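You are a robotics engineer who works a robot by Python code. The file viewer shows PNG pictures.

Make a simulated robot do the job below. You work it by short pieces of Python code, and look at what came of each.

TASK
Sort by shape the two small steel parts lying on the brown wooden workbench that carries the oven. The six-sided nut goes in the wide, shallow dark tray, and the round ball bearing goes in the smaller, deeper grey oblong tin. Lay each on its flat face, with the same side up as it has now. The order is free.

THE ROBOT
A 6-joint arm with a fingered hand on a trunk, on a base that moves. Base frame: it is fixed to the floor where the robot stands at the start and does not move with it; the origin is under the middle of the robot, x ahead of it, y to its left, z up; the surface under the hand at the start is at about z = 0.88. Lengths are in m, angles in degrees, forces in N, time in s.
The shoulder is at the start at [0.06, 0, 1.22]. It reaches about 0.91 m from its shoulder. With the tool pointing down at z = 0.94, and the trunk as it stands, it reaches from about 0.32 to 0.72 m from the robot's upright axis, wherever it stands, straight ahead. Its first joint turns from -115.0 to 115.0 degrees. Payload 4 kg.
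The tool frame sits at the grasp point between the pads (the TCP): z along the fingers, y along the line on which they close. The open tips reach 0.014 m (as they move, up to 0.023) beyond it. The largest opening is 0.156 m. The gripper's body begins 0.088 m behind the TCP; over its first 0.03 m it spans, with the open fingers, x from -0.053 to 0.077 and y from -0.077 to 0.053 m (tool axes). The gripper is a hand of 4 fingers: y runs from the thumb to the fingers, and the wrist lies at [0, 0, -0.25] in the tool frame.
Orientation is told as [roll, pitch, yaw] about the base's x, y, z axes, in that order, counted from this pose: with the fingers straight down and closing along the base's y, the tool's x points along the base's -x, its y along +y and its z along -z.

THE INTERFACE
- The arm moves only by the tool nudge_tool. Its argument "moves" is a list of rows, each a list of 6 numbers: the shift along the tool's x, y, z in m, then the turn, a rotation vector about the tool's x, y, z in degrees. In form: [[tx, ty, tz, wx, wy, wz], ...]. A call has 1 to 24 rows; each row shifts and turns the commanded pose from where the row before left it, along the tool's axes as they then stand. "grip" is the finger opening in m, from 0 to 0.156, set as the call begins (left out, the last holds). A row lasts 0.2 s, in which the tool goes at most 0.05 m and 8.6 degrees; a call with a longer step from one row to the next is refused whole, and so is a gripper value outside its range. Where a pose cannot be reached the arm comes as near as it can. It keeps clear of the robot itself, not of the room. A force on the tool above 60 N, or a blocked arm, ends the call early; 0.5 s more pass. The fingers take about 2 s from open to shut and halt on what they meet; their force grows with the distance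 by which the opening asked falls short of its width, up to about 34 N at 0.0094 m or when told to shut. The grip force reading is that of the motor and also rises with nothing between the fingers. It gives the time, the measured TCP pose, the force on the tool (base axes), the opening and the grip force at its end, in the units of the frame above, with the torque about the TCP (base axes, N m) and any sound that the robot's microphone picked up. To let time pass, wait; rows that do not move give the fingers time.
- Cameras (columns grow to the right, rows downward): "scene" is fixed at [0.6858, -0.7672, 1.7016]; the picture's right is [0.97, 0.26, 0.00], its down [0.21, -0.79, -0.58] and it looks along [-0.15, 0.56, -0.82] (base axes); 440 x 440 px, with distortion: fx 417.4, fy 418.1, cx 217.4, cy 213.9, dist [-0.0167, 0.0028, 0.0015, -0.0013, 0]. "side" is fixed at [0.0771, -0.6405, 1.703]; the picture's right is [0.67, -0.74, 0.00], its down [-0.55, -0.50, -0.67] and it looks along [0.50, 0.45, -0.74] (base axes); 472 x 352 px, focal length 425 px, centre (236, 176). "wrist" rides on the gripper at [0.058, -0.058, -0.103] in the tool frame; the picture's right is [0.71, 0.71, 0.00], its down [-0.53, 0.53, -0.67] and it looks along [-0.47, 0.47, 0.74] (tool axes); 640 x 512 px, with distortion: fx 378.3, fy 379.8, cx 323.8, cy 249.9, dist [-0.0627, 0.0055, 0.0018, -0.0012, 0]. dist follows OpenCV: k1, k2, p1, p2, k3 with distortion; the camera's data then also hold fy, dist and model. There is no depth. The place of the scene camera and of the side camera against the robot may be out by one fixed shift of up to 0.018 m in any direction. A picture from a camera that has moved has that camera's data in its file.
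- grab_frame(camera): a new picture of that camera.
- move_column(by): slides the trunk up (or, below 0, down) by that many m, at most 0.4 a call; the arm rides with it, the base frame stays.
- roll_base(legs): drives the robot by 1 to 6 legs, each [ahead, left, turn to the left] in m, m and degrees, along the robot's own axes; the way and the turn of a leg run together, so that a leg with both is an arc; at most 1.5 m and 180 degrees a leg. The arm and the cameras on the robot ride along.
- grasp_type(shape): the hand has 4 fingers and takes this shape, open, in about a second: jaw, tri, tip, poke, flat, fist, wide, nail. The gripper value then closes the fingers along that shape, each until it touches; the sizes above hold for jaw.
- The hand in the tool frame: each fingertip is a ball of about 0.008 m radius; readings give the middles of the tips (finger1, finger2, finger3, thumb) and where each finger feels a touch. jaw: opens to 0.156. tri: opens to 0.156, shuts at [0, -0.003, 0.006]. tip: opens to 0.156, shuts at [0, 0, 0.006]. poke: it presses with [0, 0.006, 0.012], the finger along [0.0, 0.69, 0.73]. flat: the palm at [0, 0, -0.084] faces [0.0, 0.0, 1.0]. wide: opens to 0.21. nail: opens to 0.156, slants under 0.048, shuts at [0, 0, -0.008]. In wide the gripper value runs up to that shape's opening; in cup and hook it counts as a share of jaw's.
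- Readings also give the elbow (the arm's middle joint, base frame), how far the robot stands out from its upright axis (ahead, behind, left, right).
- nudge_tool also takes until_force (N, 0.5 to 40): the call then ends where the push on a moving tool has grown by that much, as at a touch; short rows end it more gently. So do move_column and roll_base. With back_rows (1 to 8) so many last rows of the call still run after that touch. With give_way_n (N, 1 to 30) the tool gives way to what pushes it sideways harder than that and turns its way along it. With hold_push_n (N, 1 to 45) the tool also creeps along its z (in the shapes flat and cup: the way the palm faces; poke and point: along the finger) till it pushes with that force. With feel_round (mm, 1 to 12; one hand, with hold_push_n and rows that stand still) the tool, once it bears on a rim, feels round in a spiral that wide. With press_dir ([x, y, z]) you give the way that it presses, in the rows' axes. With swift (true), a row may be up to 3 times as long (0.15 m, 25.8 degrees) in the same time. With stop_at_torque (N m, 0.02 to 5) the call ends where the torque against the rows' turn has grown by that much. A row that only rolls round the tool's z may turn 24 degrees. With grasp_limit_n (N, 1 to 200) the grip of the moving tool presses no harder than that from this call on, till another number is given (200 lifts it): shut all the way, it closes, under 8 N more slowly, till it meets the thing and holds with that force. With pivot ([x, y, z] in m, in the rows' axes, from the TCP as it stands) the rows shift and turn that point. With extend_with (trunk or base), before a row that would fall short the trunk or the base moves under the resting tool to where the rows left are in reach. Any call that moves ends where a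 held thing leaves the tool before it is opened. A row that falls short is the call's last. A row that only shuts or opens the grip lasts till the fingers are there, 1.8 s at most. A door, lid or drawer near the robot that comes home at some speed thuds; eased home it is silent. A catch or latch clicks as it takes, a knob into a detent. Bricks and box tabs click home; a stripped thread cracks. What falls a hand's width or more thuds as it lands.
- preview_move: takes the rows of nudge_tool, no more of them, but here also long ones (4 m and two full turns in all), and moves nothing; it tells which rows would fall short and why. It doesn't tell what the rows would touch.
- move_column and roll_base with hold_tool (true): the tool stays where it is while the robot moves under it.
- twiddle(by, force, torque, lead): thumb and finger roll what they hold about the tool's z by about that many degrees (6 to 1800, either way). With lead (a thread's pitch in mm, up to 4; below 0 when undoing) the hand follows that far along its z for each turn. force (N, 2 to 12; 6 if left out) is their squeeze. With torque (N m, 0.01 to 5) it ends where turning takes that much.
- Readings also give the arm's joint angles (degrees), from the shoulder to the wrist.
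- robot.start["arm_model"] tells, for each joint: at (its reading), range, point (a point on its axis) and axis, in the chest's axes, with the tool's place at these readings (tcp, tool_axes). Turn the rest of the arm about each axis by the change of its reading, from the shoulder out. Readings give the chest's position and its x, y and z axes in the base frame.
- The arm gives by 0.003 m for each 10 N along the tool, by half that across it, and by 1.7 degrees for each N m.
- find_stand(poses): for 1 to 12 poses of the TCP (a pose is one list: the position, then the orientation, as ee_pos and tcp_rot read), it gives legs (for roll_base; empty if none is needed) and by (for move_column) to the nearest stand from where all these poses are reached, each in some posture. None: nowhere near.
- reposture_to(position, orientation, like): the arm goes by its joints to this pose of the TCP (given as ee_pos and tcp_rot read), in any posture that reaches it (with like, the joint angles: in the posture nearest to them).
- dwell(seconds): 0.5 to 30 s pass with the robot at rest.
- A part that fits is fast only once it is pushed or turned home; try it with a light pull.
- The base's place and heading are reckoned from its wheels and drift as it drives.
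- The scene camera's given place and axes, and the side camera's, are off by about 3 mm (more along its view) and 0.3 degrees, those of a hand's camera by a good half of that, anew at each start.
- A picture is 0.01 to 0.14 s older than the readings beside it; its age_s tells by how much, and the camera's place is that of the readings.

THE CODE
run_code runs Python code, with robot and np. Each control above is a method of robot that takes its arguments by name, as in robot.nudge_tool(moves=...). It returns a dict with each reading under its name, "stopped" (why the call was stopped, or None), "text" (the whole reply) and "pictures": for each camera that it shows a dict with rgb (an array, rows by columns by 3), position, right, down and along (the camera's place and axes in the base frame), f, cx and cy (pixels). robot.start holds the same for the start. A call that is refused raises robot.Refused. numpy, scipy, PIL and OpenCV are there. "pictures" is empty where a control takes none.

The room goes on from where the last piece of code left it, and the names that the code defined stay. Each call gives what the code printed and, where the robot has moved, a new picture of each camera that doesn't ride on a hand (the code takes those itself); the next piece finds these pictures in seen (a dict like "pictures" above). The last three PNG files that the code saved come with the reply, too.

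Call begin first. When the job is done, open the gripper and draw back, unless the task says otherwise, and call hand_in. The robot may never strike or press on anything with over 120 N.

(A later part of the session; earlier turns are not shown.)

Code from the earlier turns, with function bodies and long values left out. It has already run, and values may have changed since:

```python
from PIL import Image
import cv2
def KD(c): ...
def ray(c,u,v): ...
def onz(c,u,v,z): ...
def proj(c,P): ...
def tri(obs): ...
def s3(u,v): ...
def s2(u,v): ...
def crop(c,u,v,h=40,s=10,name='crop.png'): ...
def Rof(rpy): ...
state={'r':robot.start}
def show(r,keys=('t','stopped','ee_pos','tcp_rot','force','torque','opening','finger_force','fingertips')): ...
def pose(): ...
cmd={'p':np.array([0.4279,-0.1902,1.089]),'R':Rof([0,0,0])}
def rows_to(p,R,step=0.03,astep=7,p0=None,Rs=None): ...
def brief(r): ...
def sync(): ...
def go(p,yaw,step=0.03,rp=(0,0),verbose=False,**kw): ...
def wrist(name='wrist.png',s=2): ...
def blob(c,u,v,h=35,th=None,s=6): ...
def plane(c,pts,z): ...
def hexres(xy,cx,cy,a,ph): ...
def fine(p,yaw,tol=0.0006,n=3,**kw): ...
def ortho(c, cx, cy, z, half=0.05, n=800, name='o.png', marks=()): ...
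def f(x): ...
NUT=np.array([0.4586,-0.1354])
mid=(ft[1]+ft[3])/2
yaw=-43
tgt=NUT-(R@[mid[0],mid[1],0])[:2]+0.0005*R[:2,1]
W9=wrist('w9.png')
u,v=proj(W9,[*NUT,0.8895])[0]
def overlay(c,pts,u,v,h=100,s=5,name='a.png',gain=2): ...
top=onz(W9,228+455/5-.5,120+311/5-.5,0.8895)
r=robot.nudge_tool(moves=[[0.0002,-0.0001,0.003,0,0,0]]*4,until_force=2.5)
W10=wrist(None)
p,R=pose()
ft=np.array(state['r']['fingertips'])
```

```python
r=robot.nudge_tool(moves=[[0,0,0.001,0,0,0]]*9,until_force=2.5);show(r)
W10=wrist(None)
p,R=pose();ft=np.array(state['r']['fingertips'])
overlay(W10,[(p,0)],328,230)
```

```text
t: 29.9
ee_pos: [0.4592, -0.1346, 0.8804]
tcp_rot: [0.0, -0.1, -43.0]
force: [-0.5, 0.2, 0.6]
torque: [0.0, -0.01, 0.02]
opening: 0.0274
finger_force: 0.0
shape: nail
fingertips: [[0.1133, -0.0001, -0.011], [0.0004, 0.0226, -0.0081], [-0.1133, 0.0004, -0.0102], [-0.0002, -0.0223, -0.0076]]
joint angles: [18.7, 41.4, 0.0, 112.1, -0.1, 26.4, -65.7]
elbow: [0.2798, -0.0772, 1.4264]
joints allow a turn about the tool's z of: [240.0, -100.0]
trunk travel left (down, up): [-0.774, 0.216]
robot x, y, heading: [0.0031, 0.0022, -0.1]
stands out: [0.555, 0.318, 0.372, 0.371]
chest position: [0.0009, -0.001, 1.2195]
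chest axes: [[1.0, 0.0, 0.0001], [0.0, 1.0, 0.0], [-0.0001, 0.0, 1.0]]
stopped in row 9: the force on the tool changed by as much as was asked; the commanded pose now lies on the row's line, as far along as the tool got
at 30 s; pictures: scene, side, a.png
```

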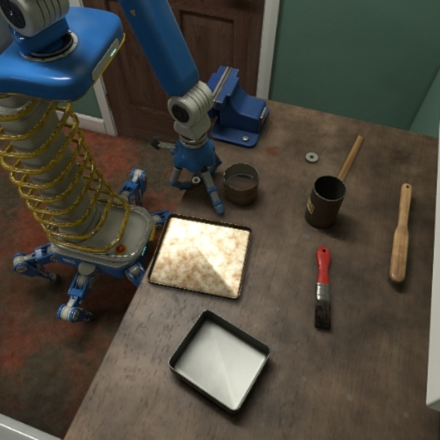

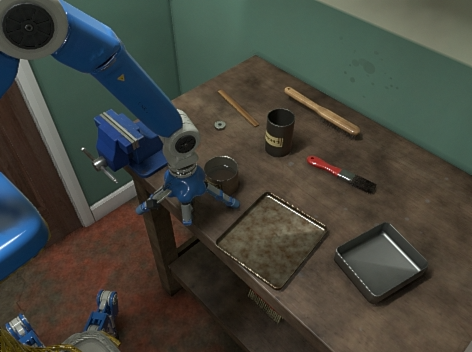

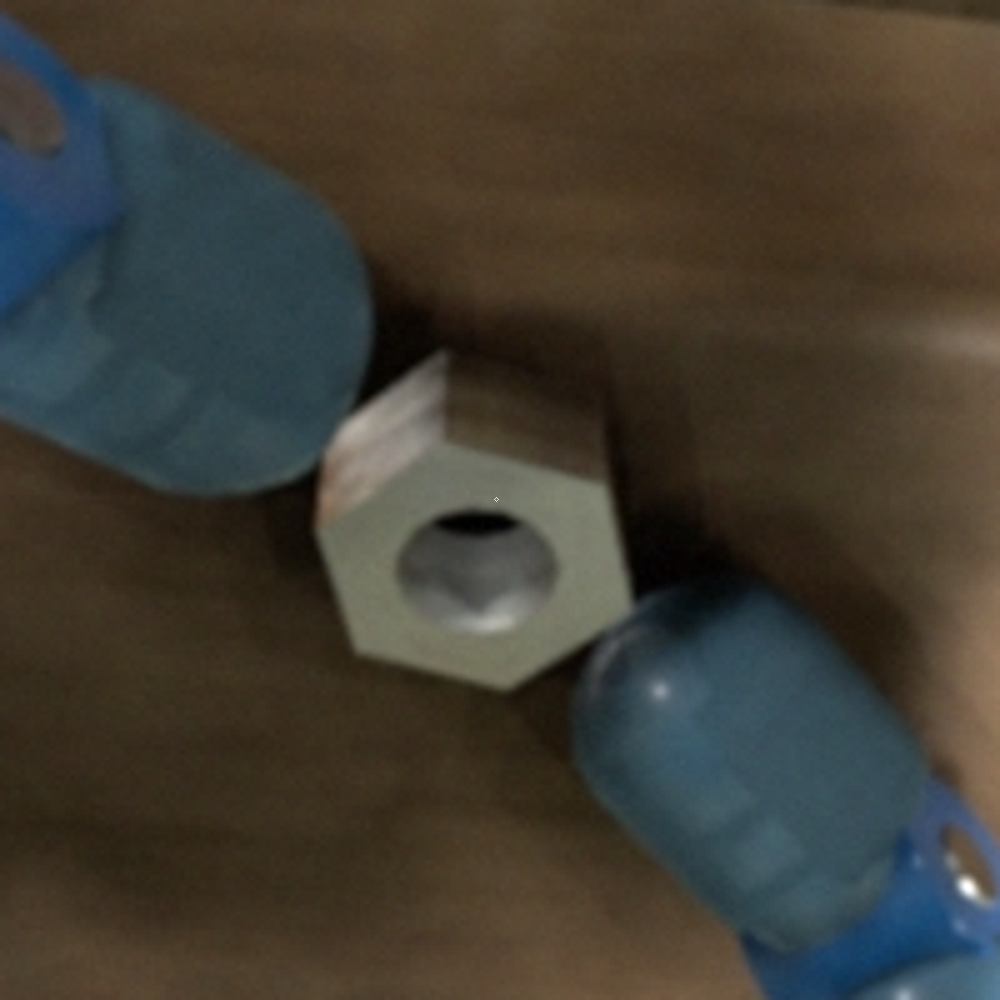

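```python
r=robot.nudge_tool(moves=[[0]*6]*4,hold_push_n=3);show(r)
if r['ee_pos'][2]>0.8765:
    r=robot.nudge_tool(moves=[[0]*6]*10,grip=0,grasp_limit_n=5,hold_push_n=3);show(r)
W11=wrist(None)
p,R=pose()
overlay(W11,[(p,0)],328,230)
```

```text
t: 31.1
ee_pos: [0.4582, -0.1354, 0.8793]
tcp_rot: [0.0, -0.1, -43.0]
force: [1.1, 0.1, 2.1]
mean force: [0.06, 0.0, 2.74]
torque: [-0.02, 0.04, 0.0]
opening: 0.0288
finger_force: 0.0
shape: nail
fingertips: [[0.1133, -0.0001, -0.011], [0.0004, 0.0226, -0.0081], [-0.1133, 0.0004, -0.0102], [-0.0002, -0.0223, -0.0076]]
touch: [-, [0.0002, 0.0211, 0.0003], -, [0.0, -0.0217, 0.0]]
joint angles: [18.7, 41.5, 0.0, 112.1, -0.1, 26.4, -65.7]
elbow: [0.2798, -0.0772, 1.4264]
joints allow a turn about the tool's z of: [240.0, -100.0]
trunk travel left (down, up): [-0.774, 0.216]
robot x, y, heading: [0.0031, 0.0022, -0.1]
stands out: [0.555, 0.318, 0.372, 0.371]
chest position: [0.0008, -0.001, 1.2195]
chest axes: [[1.0, 0.0, 0.0002], [0.0, 1.0, 0.0], [-0.0002, 0.0, 1.0]]
t: 33.4
ee_pos: [0.459, -0.1357, 0.8791]
tcp_rot: [0.0, -0.7, -42.9]
force: [0.4, -1.2, 3.4]
mean force: [0.26, -0.41, 3.07]
torque: [-0.19, -0.23, 0.0]
opening: 0.0166
finger_force: 4.3
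shape: nail
fingertips: [[0.0955, 0.0, 0.0031], [0.0003, 0.0156, -0.0075], [-0.1083, 0.0001, -0.004], [0.0006, -0.0154, -0.0078]]
touch: [-, [0.0003, 0.0101, -0.0078], [-0.1079, -0.0001, 0.001], [-0.0005, -0.0107, -0.0079]]
joint angles: [18.6, 41.3, 0.0, 112.4, -0.6, 25.6, -65.1]
elbow: [0.2812, -0.0745, 1.4285]
joints allow a turn about the tool's z of: [240.0, -100.0]
trunk travel left (down, up): [-0.774, 0.216]
robot x, y, heading: [0.0031, 0.0022, -0.1]
stands out: [0.552, 0.318, 0.372, 0.371]
chest position: [0.0008, -0.001, 1.2195]
chest axes: [[1.0, 0.0, 0.0002], [0.0, 1.0, 0.0], [-0.0002, 0.0, 1.0]]
at 33 s; pictures: scene, side, a.png
```

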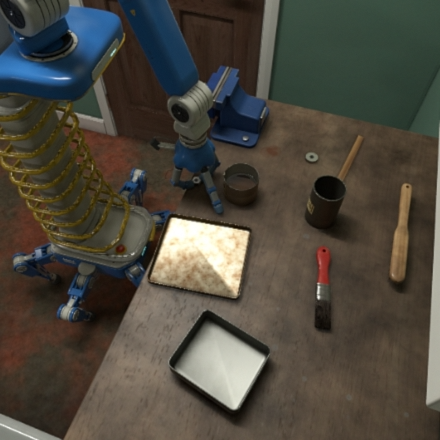

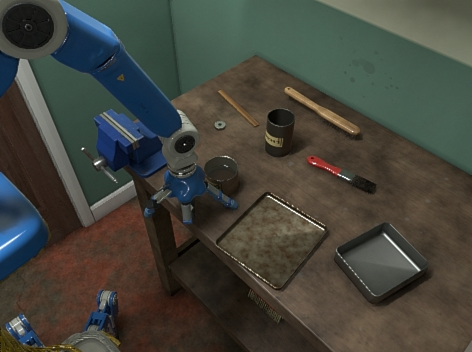

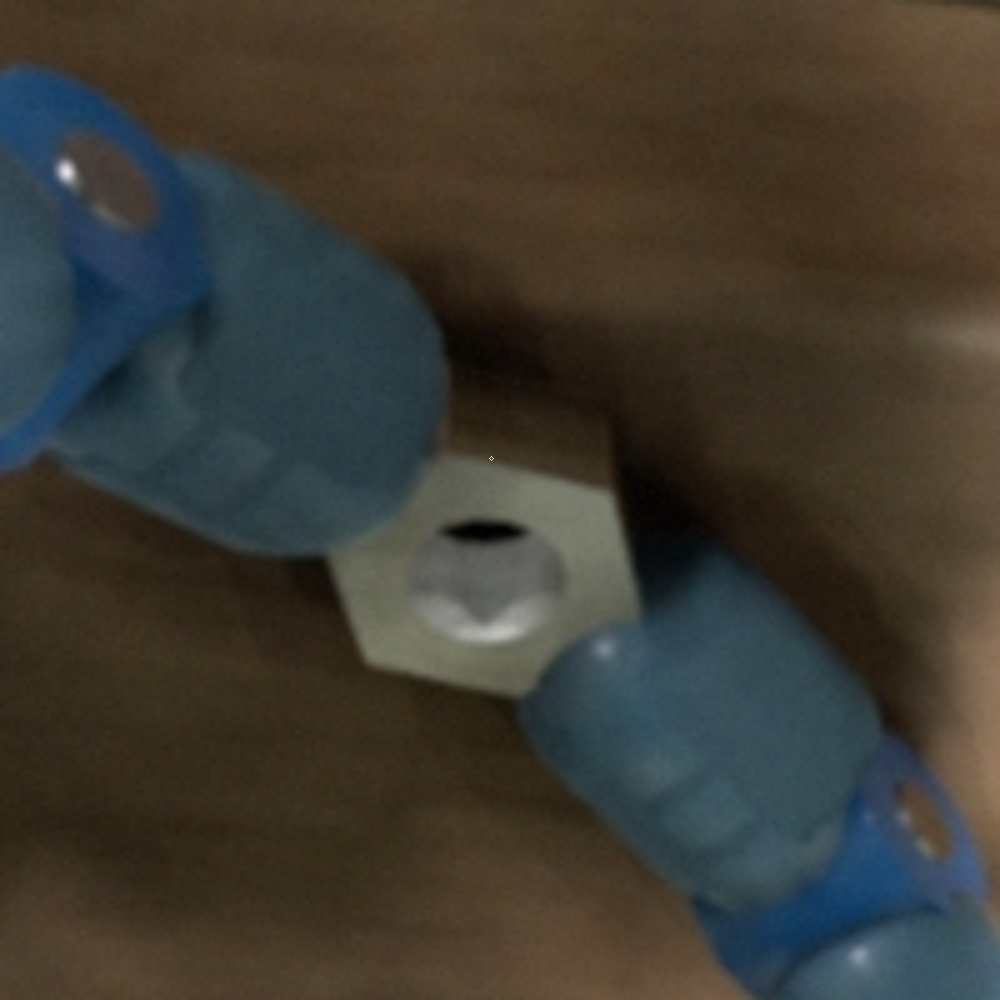

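```python
r=robot.nudge_tool(moves=[[0,0,-0.004,0,0,0]]*2+[[0,0,-0.008,0,0,0]]+[[0]*6]*3);show(r)
W12=wrist('w.png')
p,R=pose()
overlay(W12,[(p,0)],328,230)
```

```text
t: 34.7
ee_pos: [0.4598, -0.1344, 0.8949]
tcp_rot: [0.1, -0.1, -42.8]
force: [-0.1, -0.2, -1.4]
mean force: [-0.31, -0.29, 0.09]
torque: [0.03, 0.04, 0.04]
opening: 0.0166
finger_force: 5.3
shape: nail
fingertips: [[0.0934, 0.0012, 0.0021], [0.0003, 0.0156, -0.0075], [-0.1046, -0.0006, -0.0022], [0.0006, -0.0154, -0.0078]]
touch: [-, [-0.0005, 0.0103, -0.0071], -, [-0.0006, -0.0102, -0.0087]]
joint angles: [18.6, 39.1, 0.0, 112.7, -0.1, 28.1, -65.5]
elbow: [0.2702, -0.07, 1.4377]
joints allow a turn about the tool's z of: [230.0, -100.0]
trunk travel left (down, up): [-0.774, 0.216]
robot x, y, heading: [0.0031, 0.0022, -0.1]
stands out: [0.55, 0.318, 0.372, 0.371]
chest position: [0.0011, -0.001, 1.2195]
chest axes: [[1.0, 0.0, -0.0001], [0.0, 1.0, 0.0], [0.0001, 0.0, 1.0]]
at 35 s; pictures: scene, side, w.png, a.png
```

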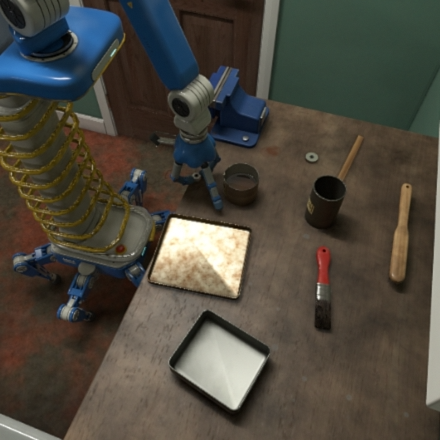

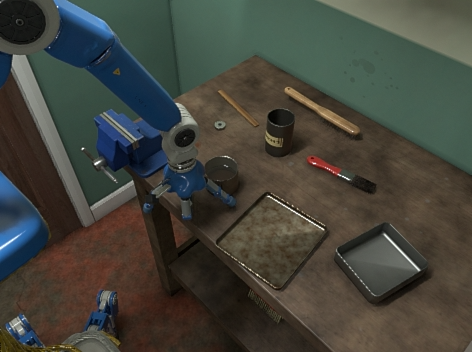

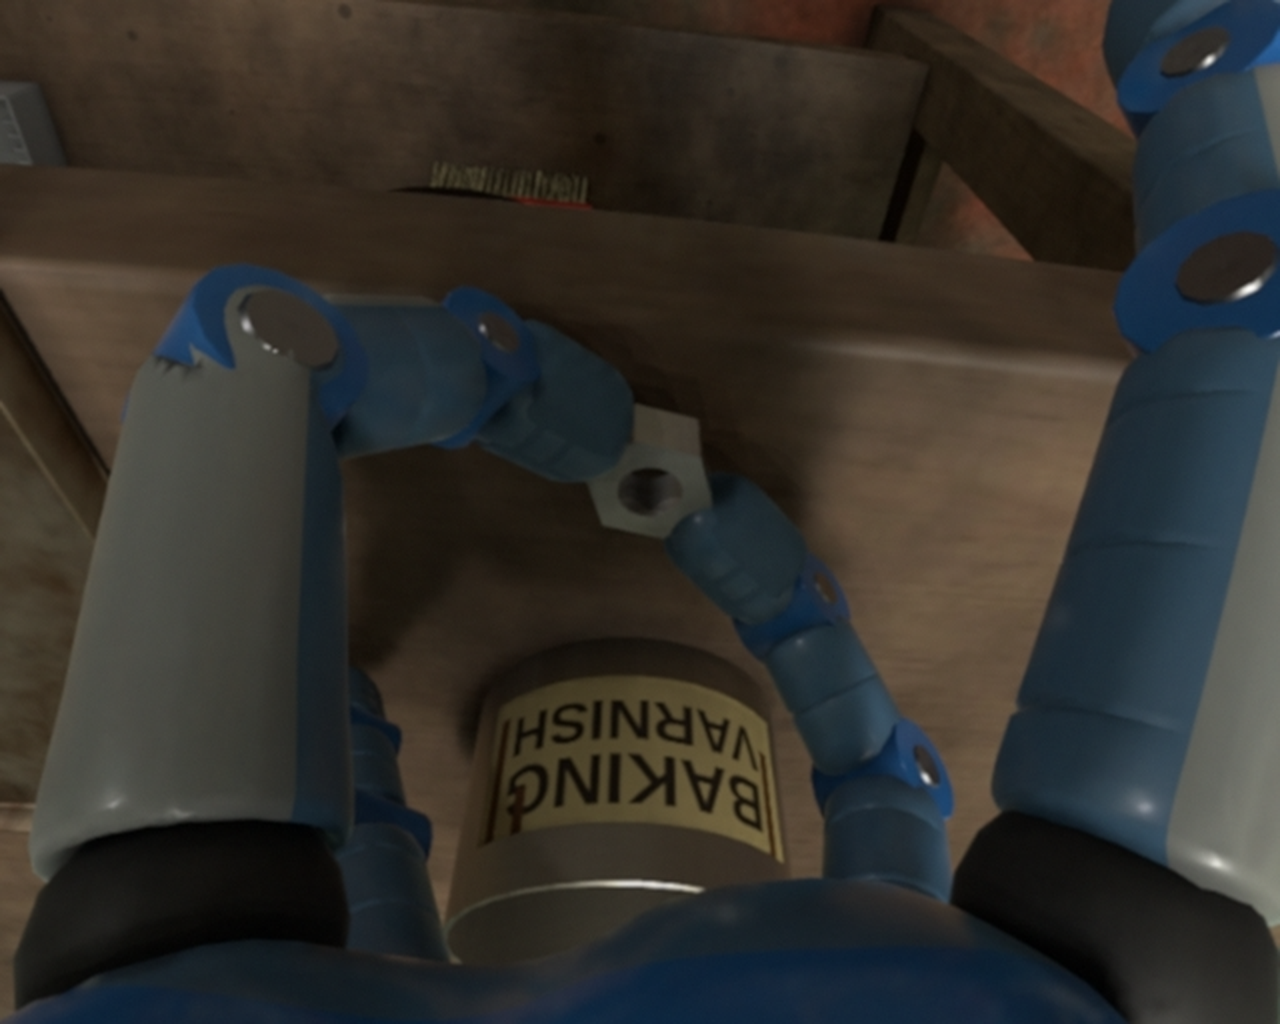

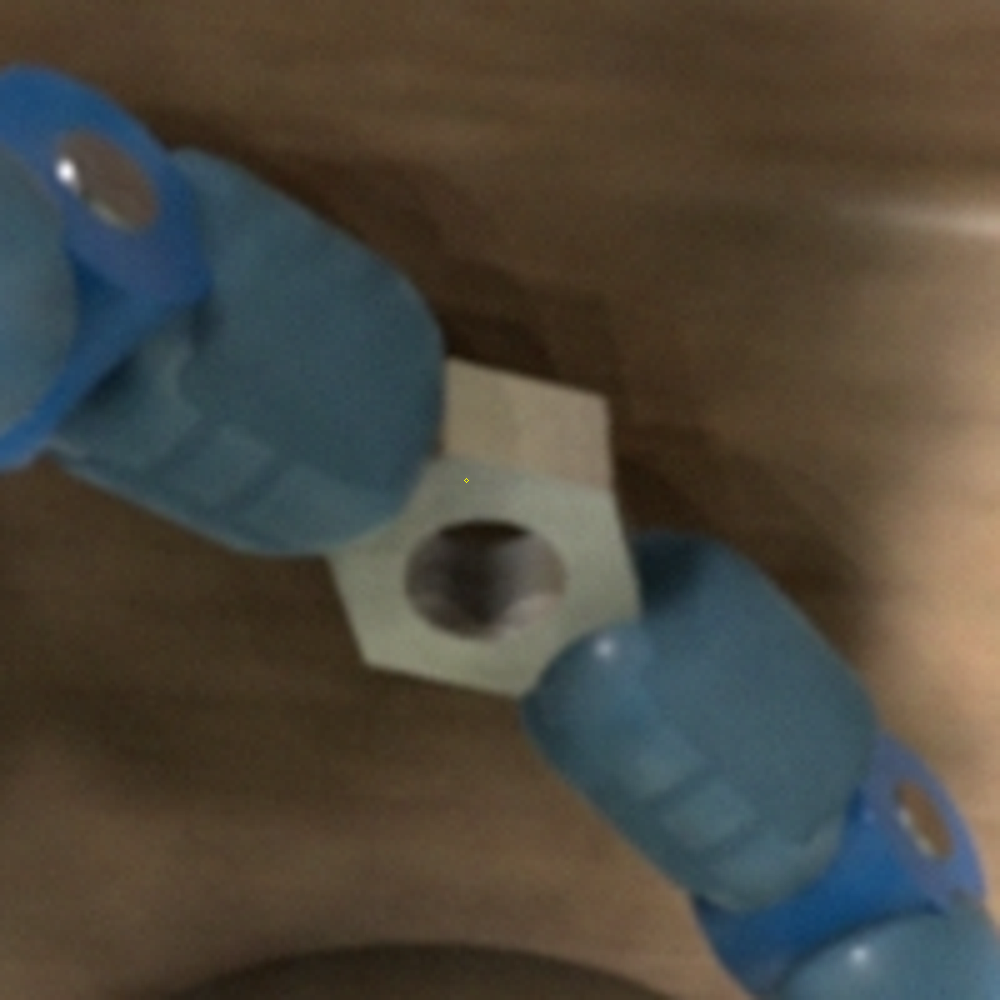

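```python
sync()
go([0.461,-0.136,0.935],-43,step=0.008)
go([0.470,-0.21,0.935],-43,step=0.012)
go([0.485,-0.335,0.935],-35,step=0.015)
r=robot.nudge_tool(moves=rows_to([0.487,-0.335,0.935],Rof([0,0,2]),astep=4)+[[0]*6]*2);show(r)
cmd['p']=np.array([0.487,-0.335,0.935]);cmd['R']=Rof([0,0,2])
W13=wrist('w.png')
```

```text
{'t': 36.3, 'stopped': None, 'ee_pos': [0.4609, -0.137, 0.9358], 'tcp_rot': [-0.4, 0.1, -42.9], 'force': [-0.7, 1.0, -0.3], 'opening': 0.0166, 'finger_force': 5.2}
{'t': 38.2, 'stopped': None, 'ee_pos': [0.4683, -0.21, 0.9348], 'tcp_rot': [-0.4, 0.1, -42.9], 'force': [-0.6, 0.6, 0.8], 'opening': 0.0152, 'finger_force': 5.2}
{'t': 40.6, 'stopped': None, 'ee_pos': [0.4838, -0.3343, 0.9356], 'tcp_rot': [-0.2, 0.3, -35.2], 'force': [0.3, 1.4, -0.1], 'opening': 0.015, 'finger_force': 5.4}
t: 43.1
ee_pos: [0.4868, -0.3359, 0.9339]
tcp_rot: [-0.4, 0.2, 1.6]
force: [0.3, 0.2, 0.2]
mean force: [0.49, -0.33, -0.16]
torque: [0.05, -0.02, -0.02]
opening: 0.015
finger_force: 4.9
shape: nail
fingertips: [[0.0934, 0.0012, 0.0021], [0.0001, 0.0147, -0.0083], [-0.1046, -0.0006, -0.0022], [0.0006, -0.0154, -0.0078]]
touch: [-, [0.0002, 0.0088, -0.0085], -, [-0.0006, -0.0101, -0.0082]]
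joint angles: [38.1, 49.4, 0.0, 82.7, -0.6, 48.0, -129.4]
elbow: [0.2643, -0.1604, 1.393]
joints allow a turn about the tool's z of: [300.0, -40.0]
trunk travel left (down, up): [-0.774, 0.216]
robot x, y, heading: [0.0031, 0.0022, -0.1]
stands out: [0.602, 0.318, 0.372, 0.421]
chest position: [0.0011, -0.0011, 1.2195]
chest axes: [[1.0, 0.0, 0.0], [0.0, 1.0, 0.0001], [0.0, -0.0001, 1.0]]
at 43 s; pictures: scene, side, w.png
```

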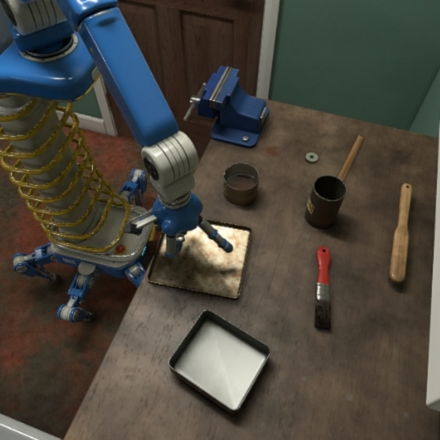

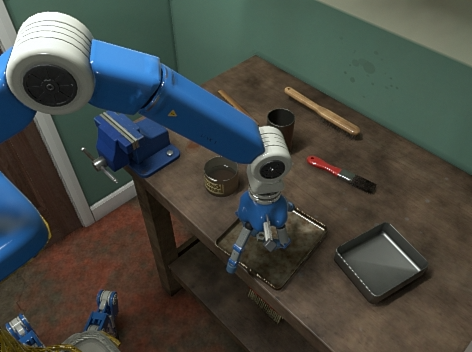

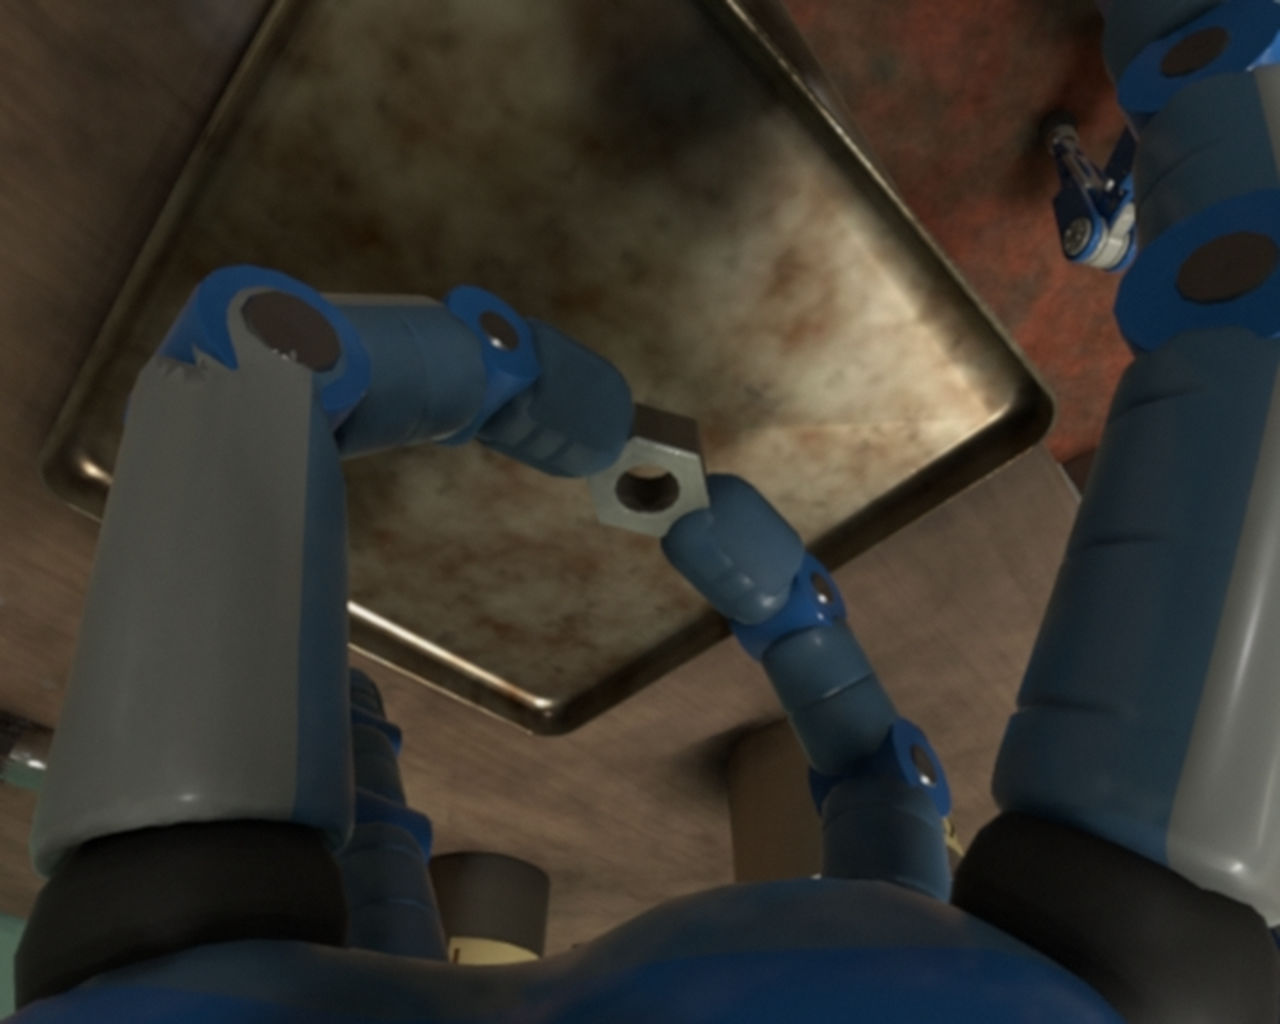

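```python
for uv in [(548,735),(350,648),(45,470),(100,520),(1053,410),(900,215)]:
    print(uv,np.round(onz(W13,*s2(*uv),0.892),4))
go([0.487,-0.335,0.896],2,step=0.008,rp=(0,-3))
Rc=cmd['R']
r=robot.nudge_tool(moves=[list(Rc.T@[0,0,-0.001])+[0,0,0]]*19,until_force=2);show(r)
W14=wrist('w.png')
```

```text
(548, 735) [ 0.6232 -0.2436  0.892 ]
(350, 648) [ 0.6315 -0.32    0.892 ]
(45, 470) [ 0.6267 -0.4157  0.892 ]
(100, 520) [ 0.6341 -0.3983  0.892 ]
(1053, 410) [ 0.43   -0.2552  0.892 ]
(900, 215) [ 0.4327 -0.3208  0.892 ]
{'t': 44.6, 'stopped': None, 'ee_pos': [0.487, -0.3374, 0.8956], 'tcp_rot': [0.0, -2.6, 2.1], 'force': [0.4, 0.0, 0.3], 'opening': 0.0165, 'finger_force': 4.4}
t: 48.1
ee_pos: [0.4857, -0.3369, 0.883]
tcp_rot: [0.0, -2.6, 2.1]
force: [0.0, -0.1, 0.5]
torque: [-0.02, -0.07, -0.06]
opening: 0.0145
finger_force: 5.1
shape: nail
fingertips: [[0.0934, 0.0012, 0.0021], [0.0, 0.0162, -0.0079], [-0.1046, -0.0006, -0.0022], [-0.0004, -0.0145, -0.0086]]
touch: [-, [0.0004, 0.0106, -0.0078], [-0.1041, 0.0001, 0.0053], [0.0, -0.0085, -0.0078]]
joint angles: [39.1, 54.2, 0.0, 83.9, 2.7, 39.9, -133.2]
elbow: [0.275, -0.1724, 1.367]
joints allow a turn about the tool's z of: [300.0, -40.0]
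trunk travel left (down, up): [-0.774, 0.216]
robot x, y, heading: [0.0031, 0.0022, -0.1]
stands out: [0.601, 0.318, 0.372, 0.422]
chest position: [0.0009, -0.0009, 1.2195]
chest axes: [[1.0, 0.0, 0.0001], [0.0, 1.0, -0.0001], [-0.0001, 0.0001, 1.0]]
stopped in row 15: the force on the tool changed by as much as was asked; the commanded pose now lies on the row's line, as far along as the tool got
at 48 s; pictures: scene, side, w.png
```

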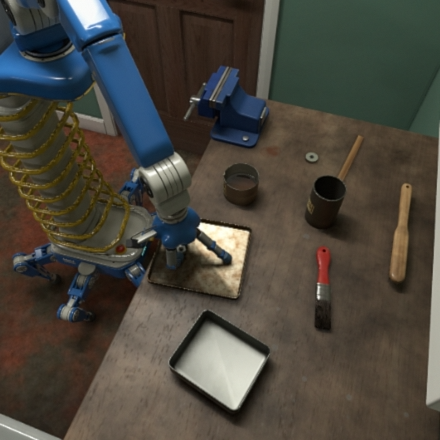

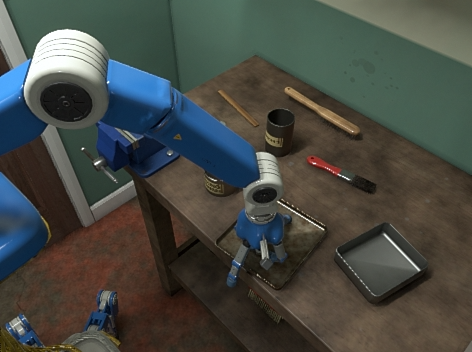

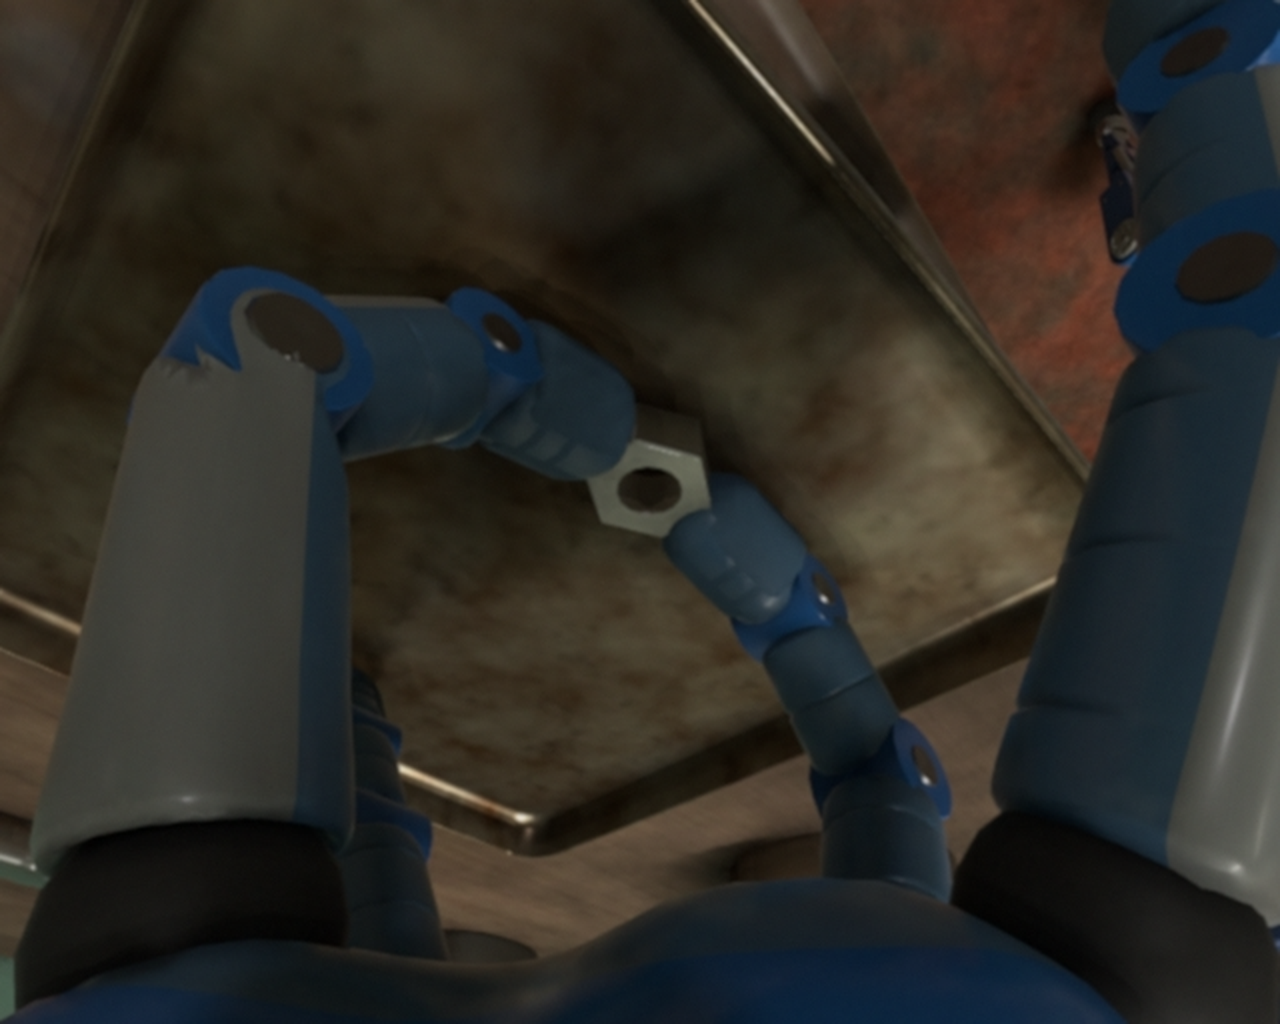

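```python
r=robot.nudge_tool(moves=[[0]*6]*4,hold_push_n=3);show(r)
r=robot.nudge_tool(moves=[[0]*6]*5,grip=0.03);show(r)
W15=wrist('w15.png')
sync()
p=cmd['p']
r=robot.nudge_tool(moves=[list(Rc.T@[0,0,0.005])+[0,0,0]]*4+[[0]*6]);brief(r);sync()
go([0.487,-0.335,0.99],2,step=0.02)
W16=wrist('w16.png')
```

```text
t: 49.0
ee_pos: [0.4859, -0.337, 0.8827]
tcp_rot: [-0.1, -2.7, 2.2]
force: [-0.4, -0.2, 2.1]
mean force: [-0.05, 0.09, 2.35]
torque: [0.01, -0.05, -0.02]
opening: 0.0148
finger_force: 5.0
shape: nail
fingertips: [[0.0934, 0.0012, 0.0021], [0.0, 0.0162, -0.0079], [-0.1046, -0.0006, -0.0022], [-0.0004, -0.0145, -0.0086]]
touch: [-, [-0.0004, 0.0109, -0.0061], [-0.1037, -0.0006, 0.0047], [-0.0006, -0.0104, -0.0071]]
joint angles: [39.1, 54.3, 0.0, 83.9, 2.7, 39.8, -133.3]
elbow: [0.275, -0.1724, 1.367]
joints allow a turn about the tool's z of: [300.0, -40.0]
trunk travel left (down, up): [-0.774, 0.216]
robot x, y, heading: [0.0031, 0.0022, -0.1]
stands out: [0.601, 0.318, 0.372, 0.422]
chest position: [0.0008, -0.0008, 1.2196]
chest axes: [[1.0, 0.0, 0.0002], [0.0, 1.0, -0.0001], [-0.0002, 0.0001, 1.0]]
t: 51.4
ee_pos: [0.4858, -0.3362, 0.8838]
tcp_rot: [0.0, -2.6, 2.1]
force: [0.7, 0.4, 2.0]
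mean force: [-0.14, 0.09, 1.58]
torque: [0.01, 0.04, 0.01]
opening: 0.0303
finger_force: 0.1
shape: nail
fingertips: [[0.1144, -0.0009, -0.0111], [0.0, 0.0223, -0.0077], [-0.1143, 0.0001, -0.0112], [0.0002, -0.0241, -0.0069]]
touch: [-, [0.0037, 0.0189, -0.0016], -, [0.0017, -0.0201, -0.0004]]
joint angles: [39.1, 54.4, 0.0, 83.8, 2.6, 39.9, -133.2]
elbow: [0.275, -0.1724, 1.367]
joints allow a turn about the tool's z of: [300.0, -40.0]
trunk travel left (down, up): [-0.774, 0.216]
robot x, y, heading: [0.0031, 0.0022, -0.1]
stands out: [0.611, 0.318, 0.372, 0.422]
chest position: [0.0009, -0.0009, 1.2196]
chest axes: [[1.0, 0.0, 0.0001], [0.0, 1.0, -0.0001], [-0.0001, 0.0001, 1.0]]
{'t': 52.6, 'stopped': None, 'ee_pos': [0.4858, -0.3362, 0.9015], 'tcp_rot': [0.0, -2.6, 2.1], 'force': [-0.5, 0.0, 0.8], 'opening': 0.029, 'finger_force': 0.0}
{'t': 54.0, 'stopped': None, 'ee_pos': [0.4868, -0.3345, 0.9924], 'tcp_rot': [-0.4, 0.0, 2.1], 'force': [-0.5, -0.1, 0.2], 'opening': 0.029, 'finger_force': 0.1}
at 54 s; pictures: scene, side, w15.png, w16.png
```

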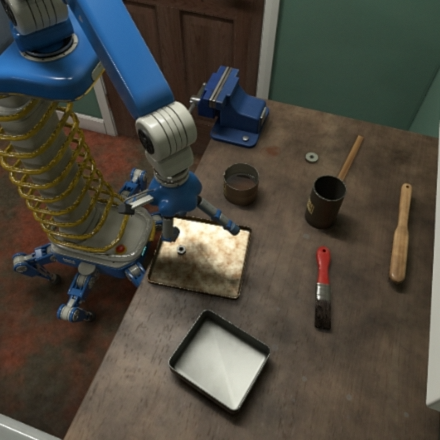

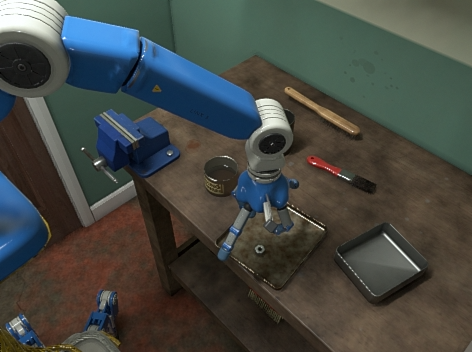

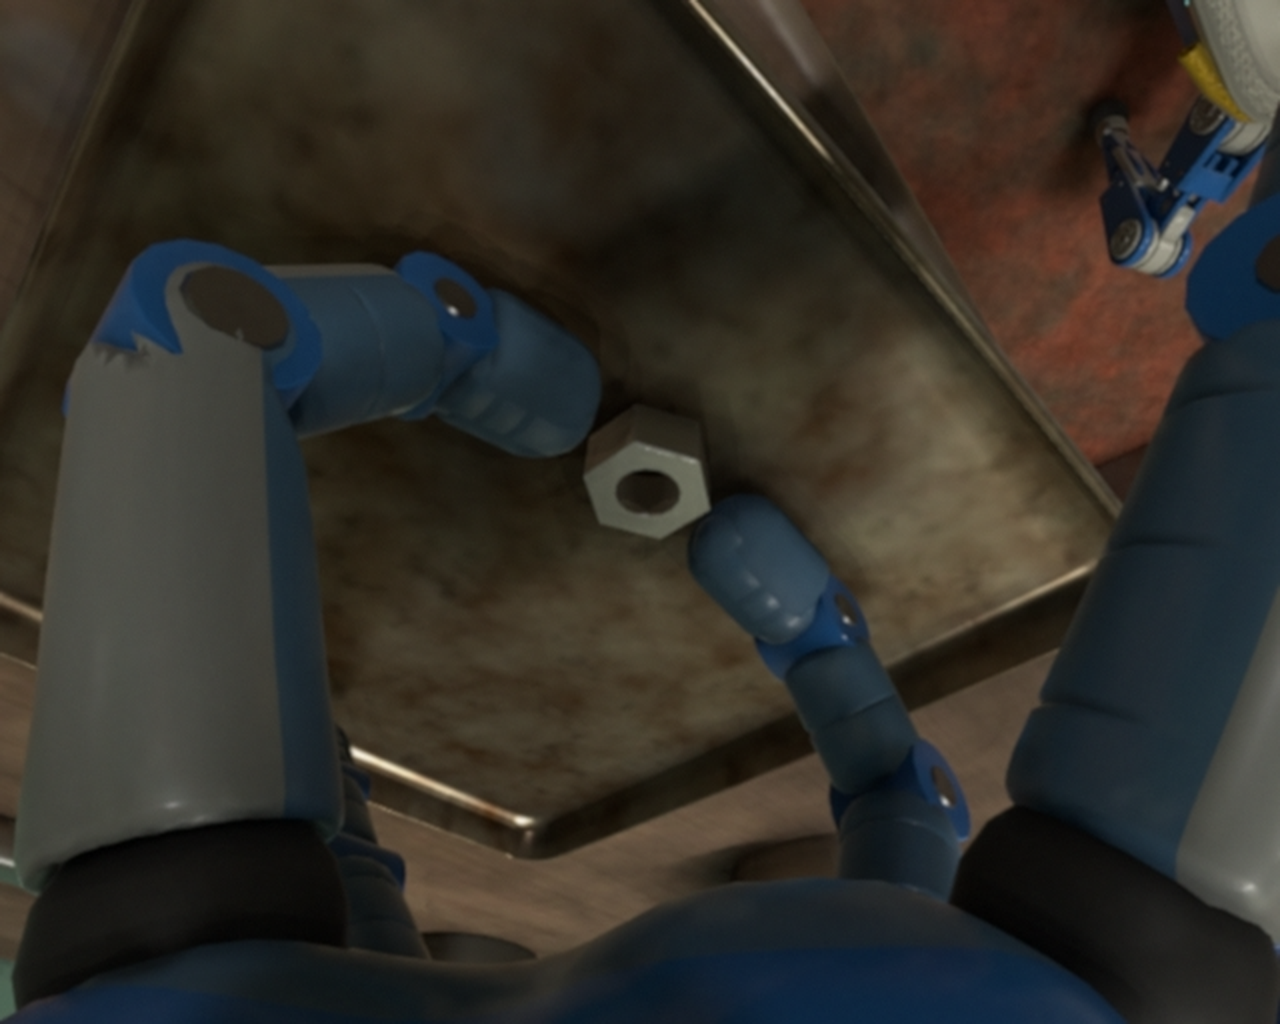

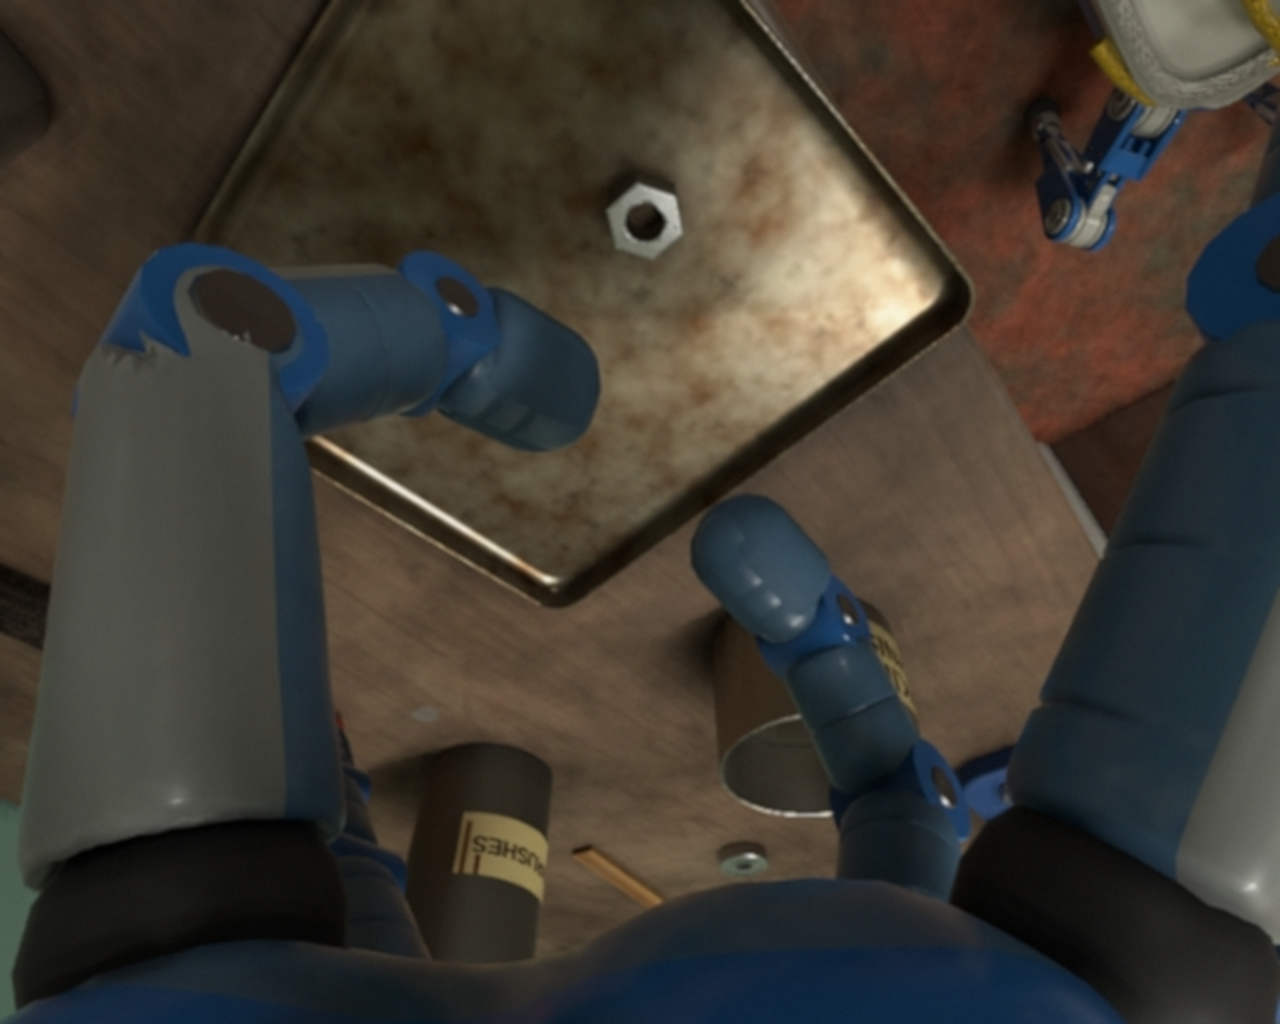

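```python
go([0.45,-0.33,1.10],-20)
go([0.36,-0.36,1.12],-135)
Wa=wrist('wa.png')
go([0.36,-0.36,1.12],-185)
Wb=wrist('wb.png')
print(robot.find_stand(poses=[[0.731,0.019,0.88,0,0,-45],[0.731,0.019,1.03,0,0,-45],[0.63,-0.547,0.885,0,0,-108],[0.63,-0.547,1.03,0,0,-108]])['text'])
```

```text
{'t': 55.3, 'stopped': None, 'ee_pos': [0.4492, -0.3302, 1.1011], 'tcp_rot': [-0.3, -0.3, -20.1], 'force': [0.3, 0.4, 0.3], 'opening': 0.029, 'finger_force': 0.3}
{'t': 59.4, 'stopped': None, 'ee_pos': [0.3589, -0.3594, 1.1228], 'tcp_rot': [0.2, 0.2, -135.1], 'force': [0.2, 0.1, 0.1], 'opening': 0.029, 'finger_force': 0.1}
{'t': 61.3, 'stopped': None, 'ee_pos': [0.3594, -0.3591, 1.1223], 'tcp_rot': [0.2, 0.0, 175.0], 'force': [0.2, 0.1, 0.0], 'opening': 0.029, 'finger_force': 0.0}
legs: None
by: None
at 61 s; pictures: scene, side, wa.png, wb.png
```

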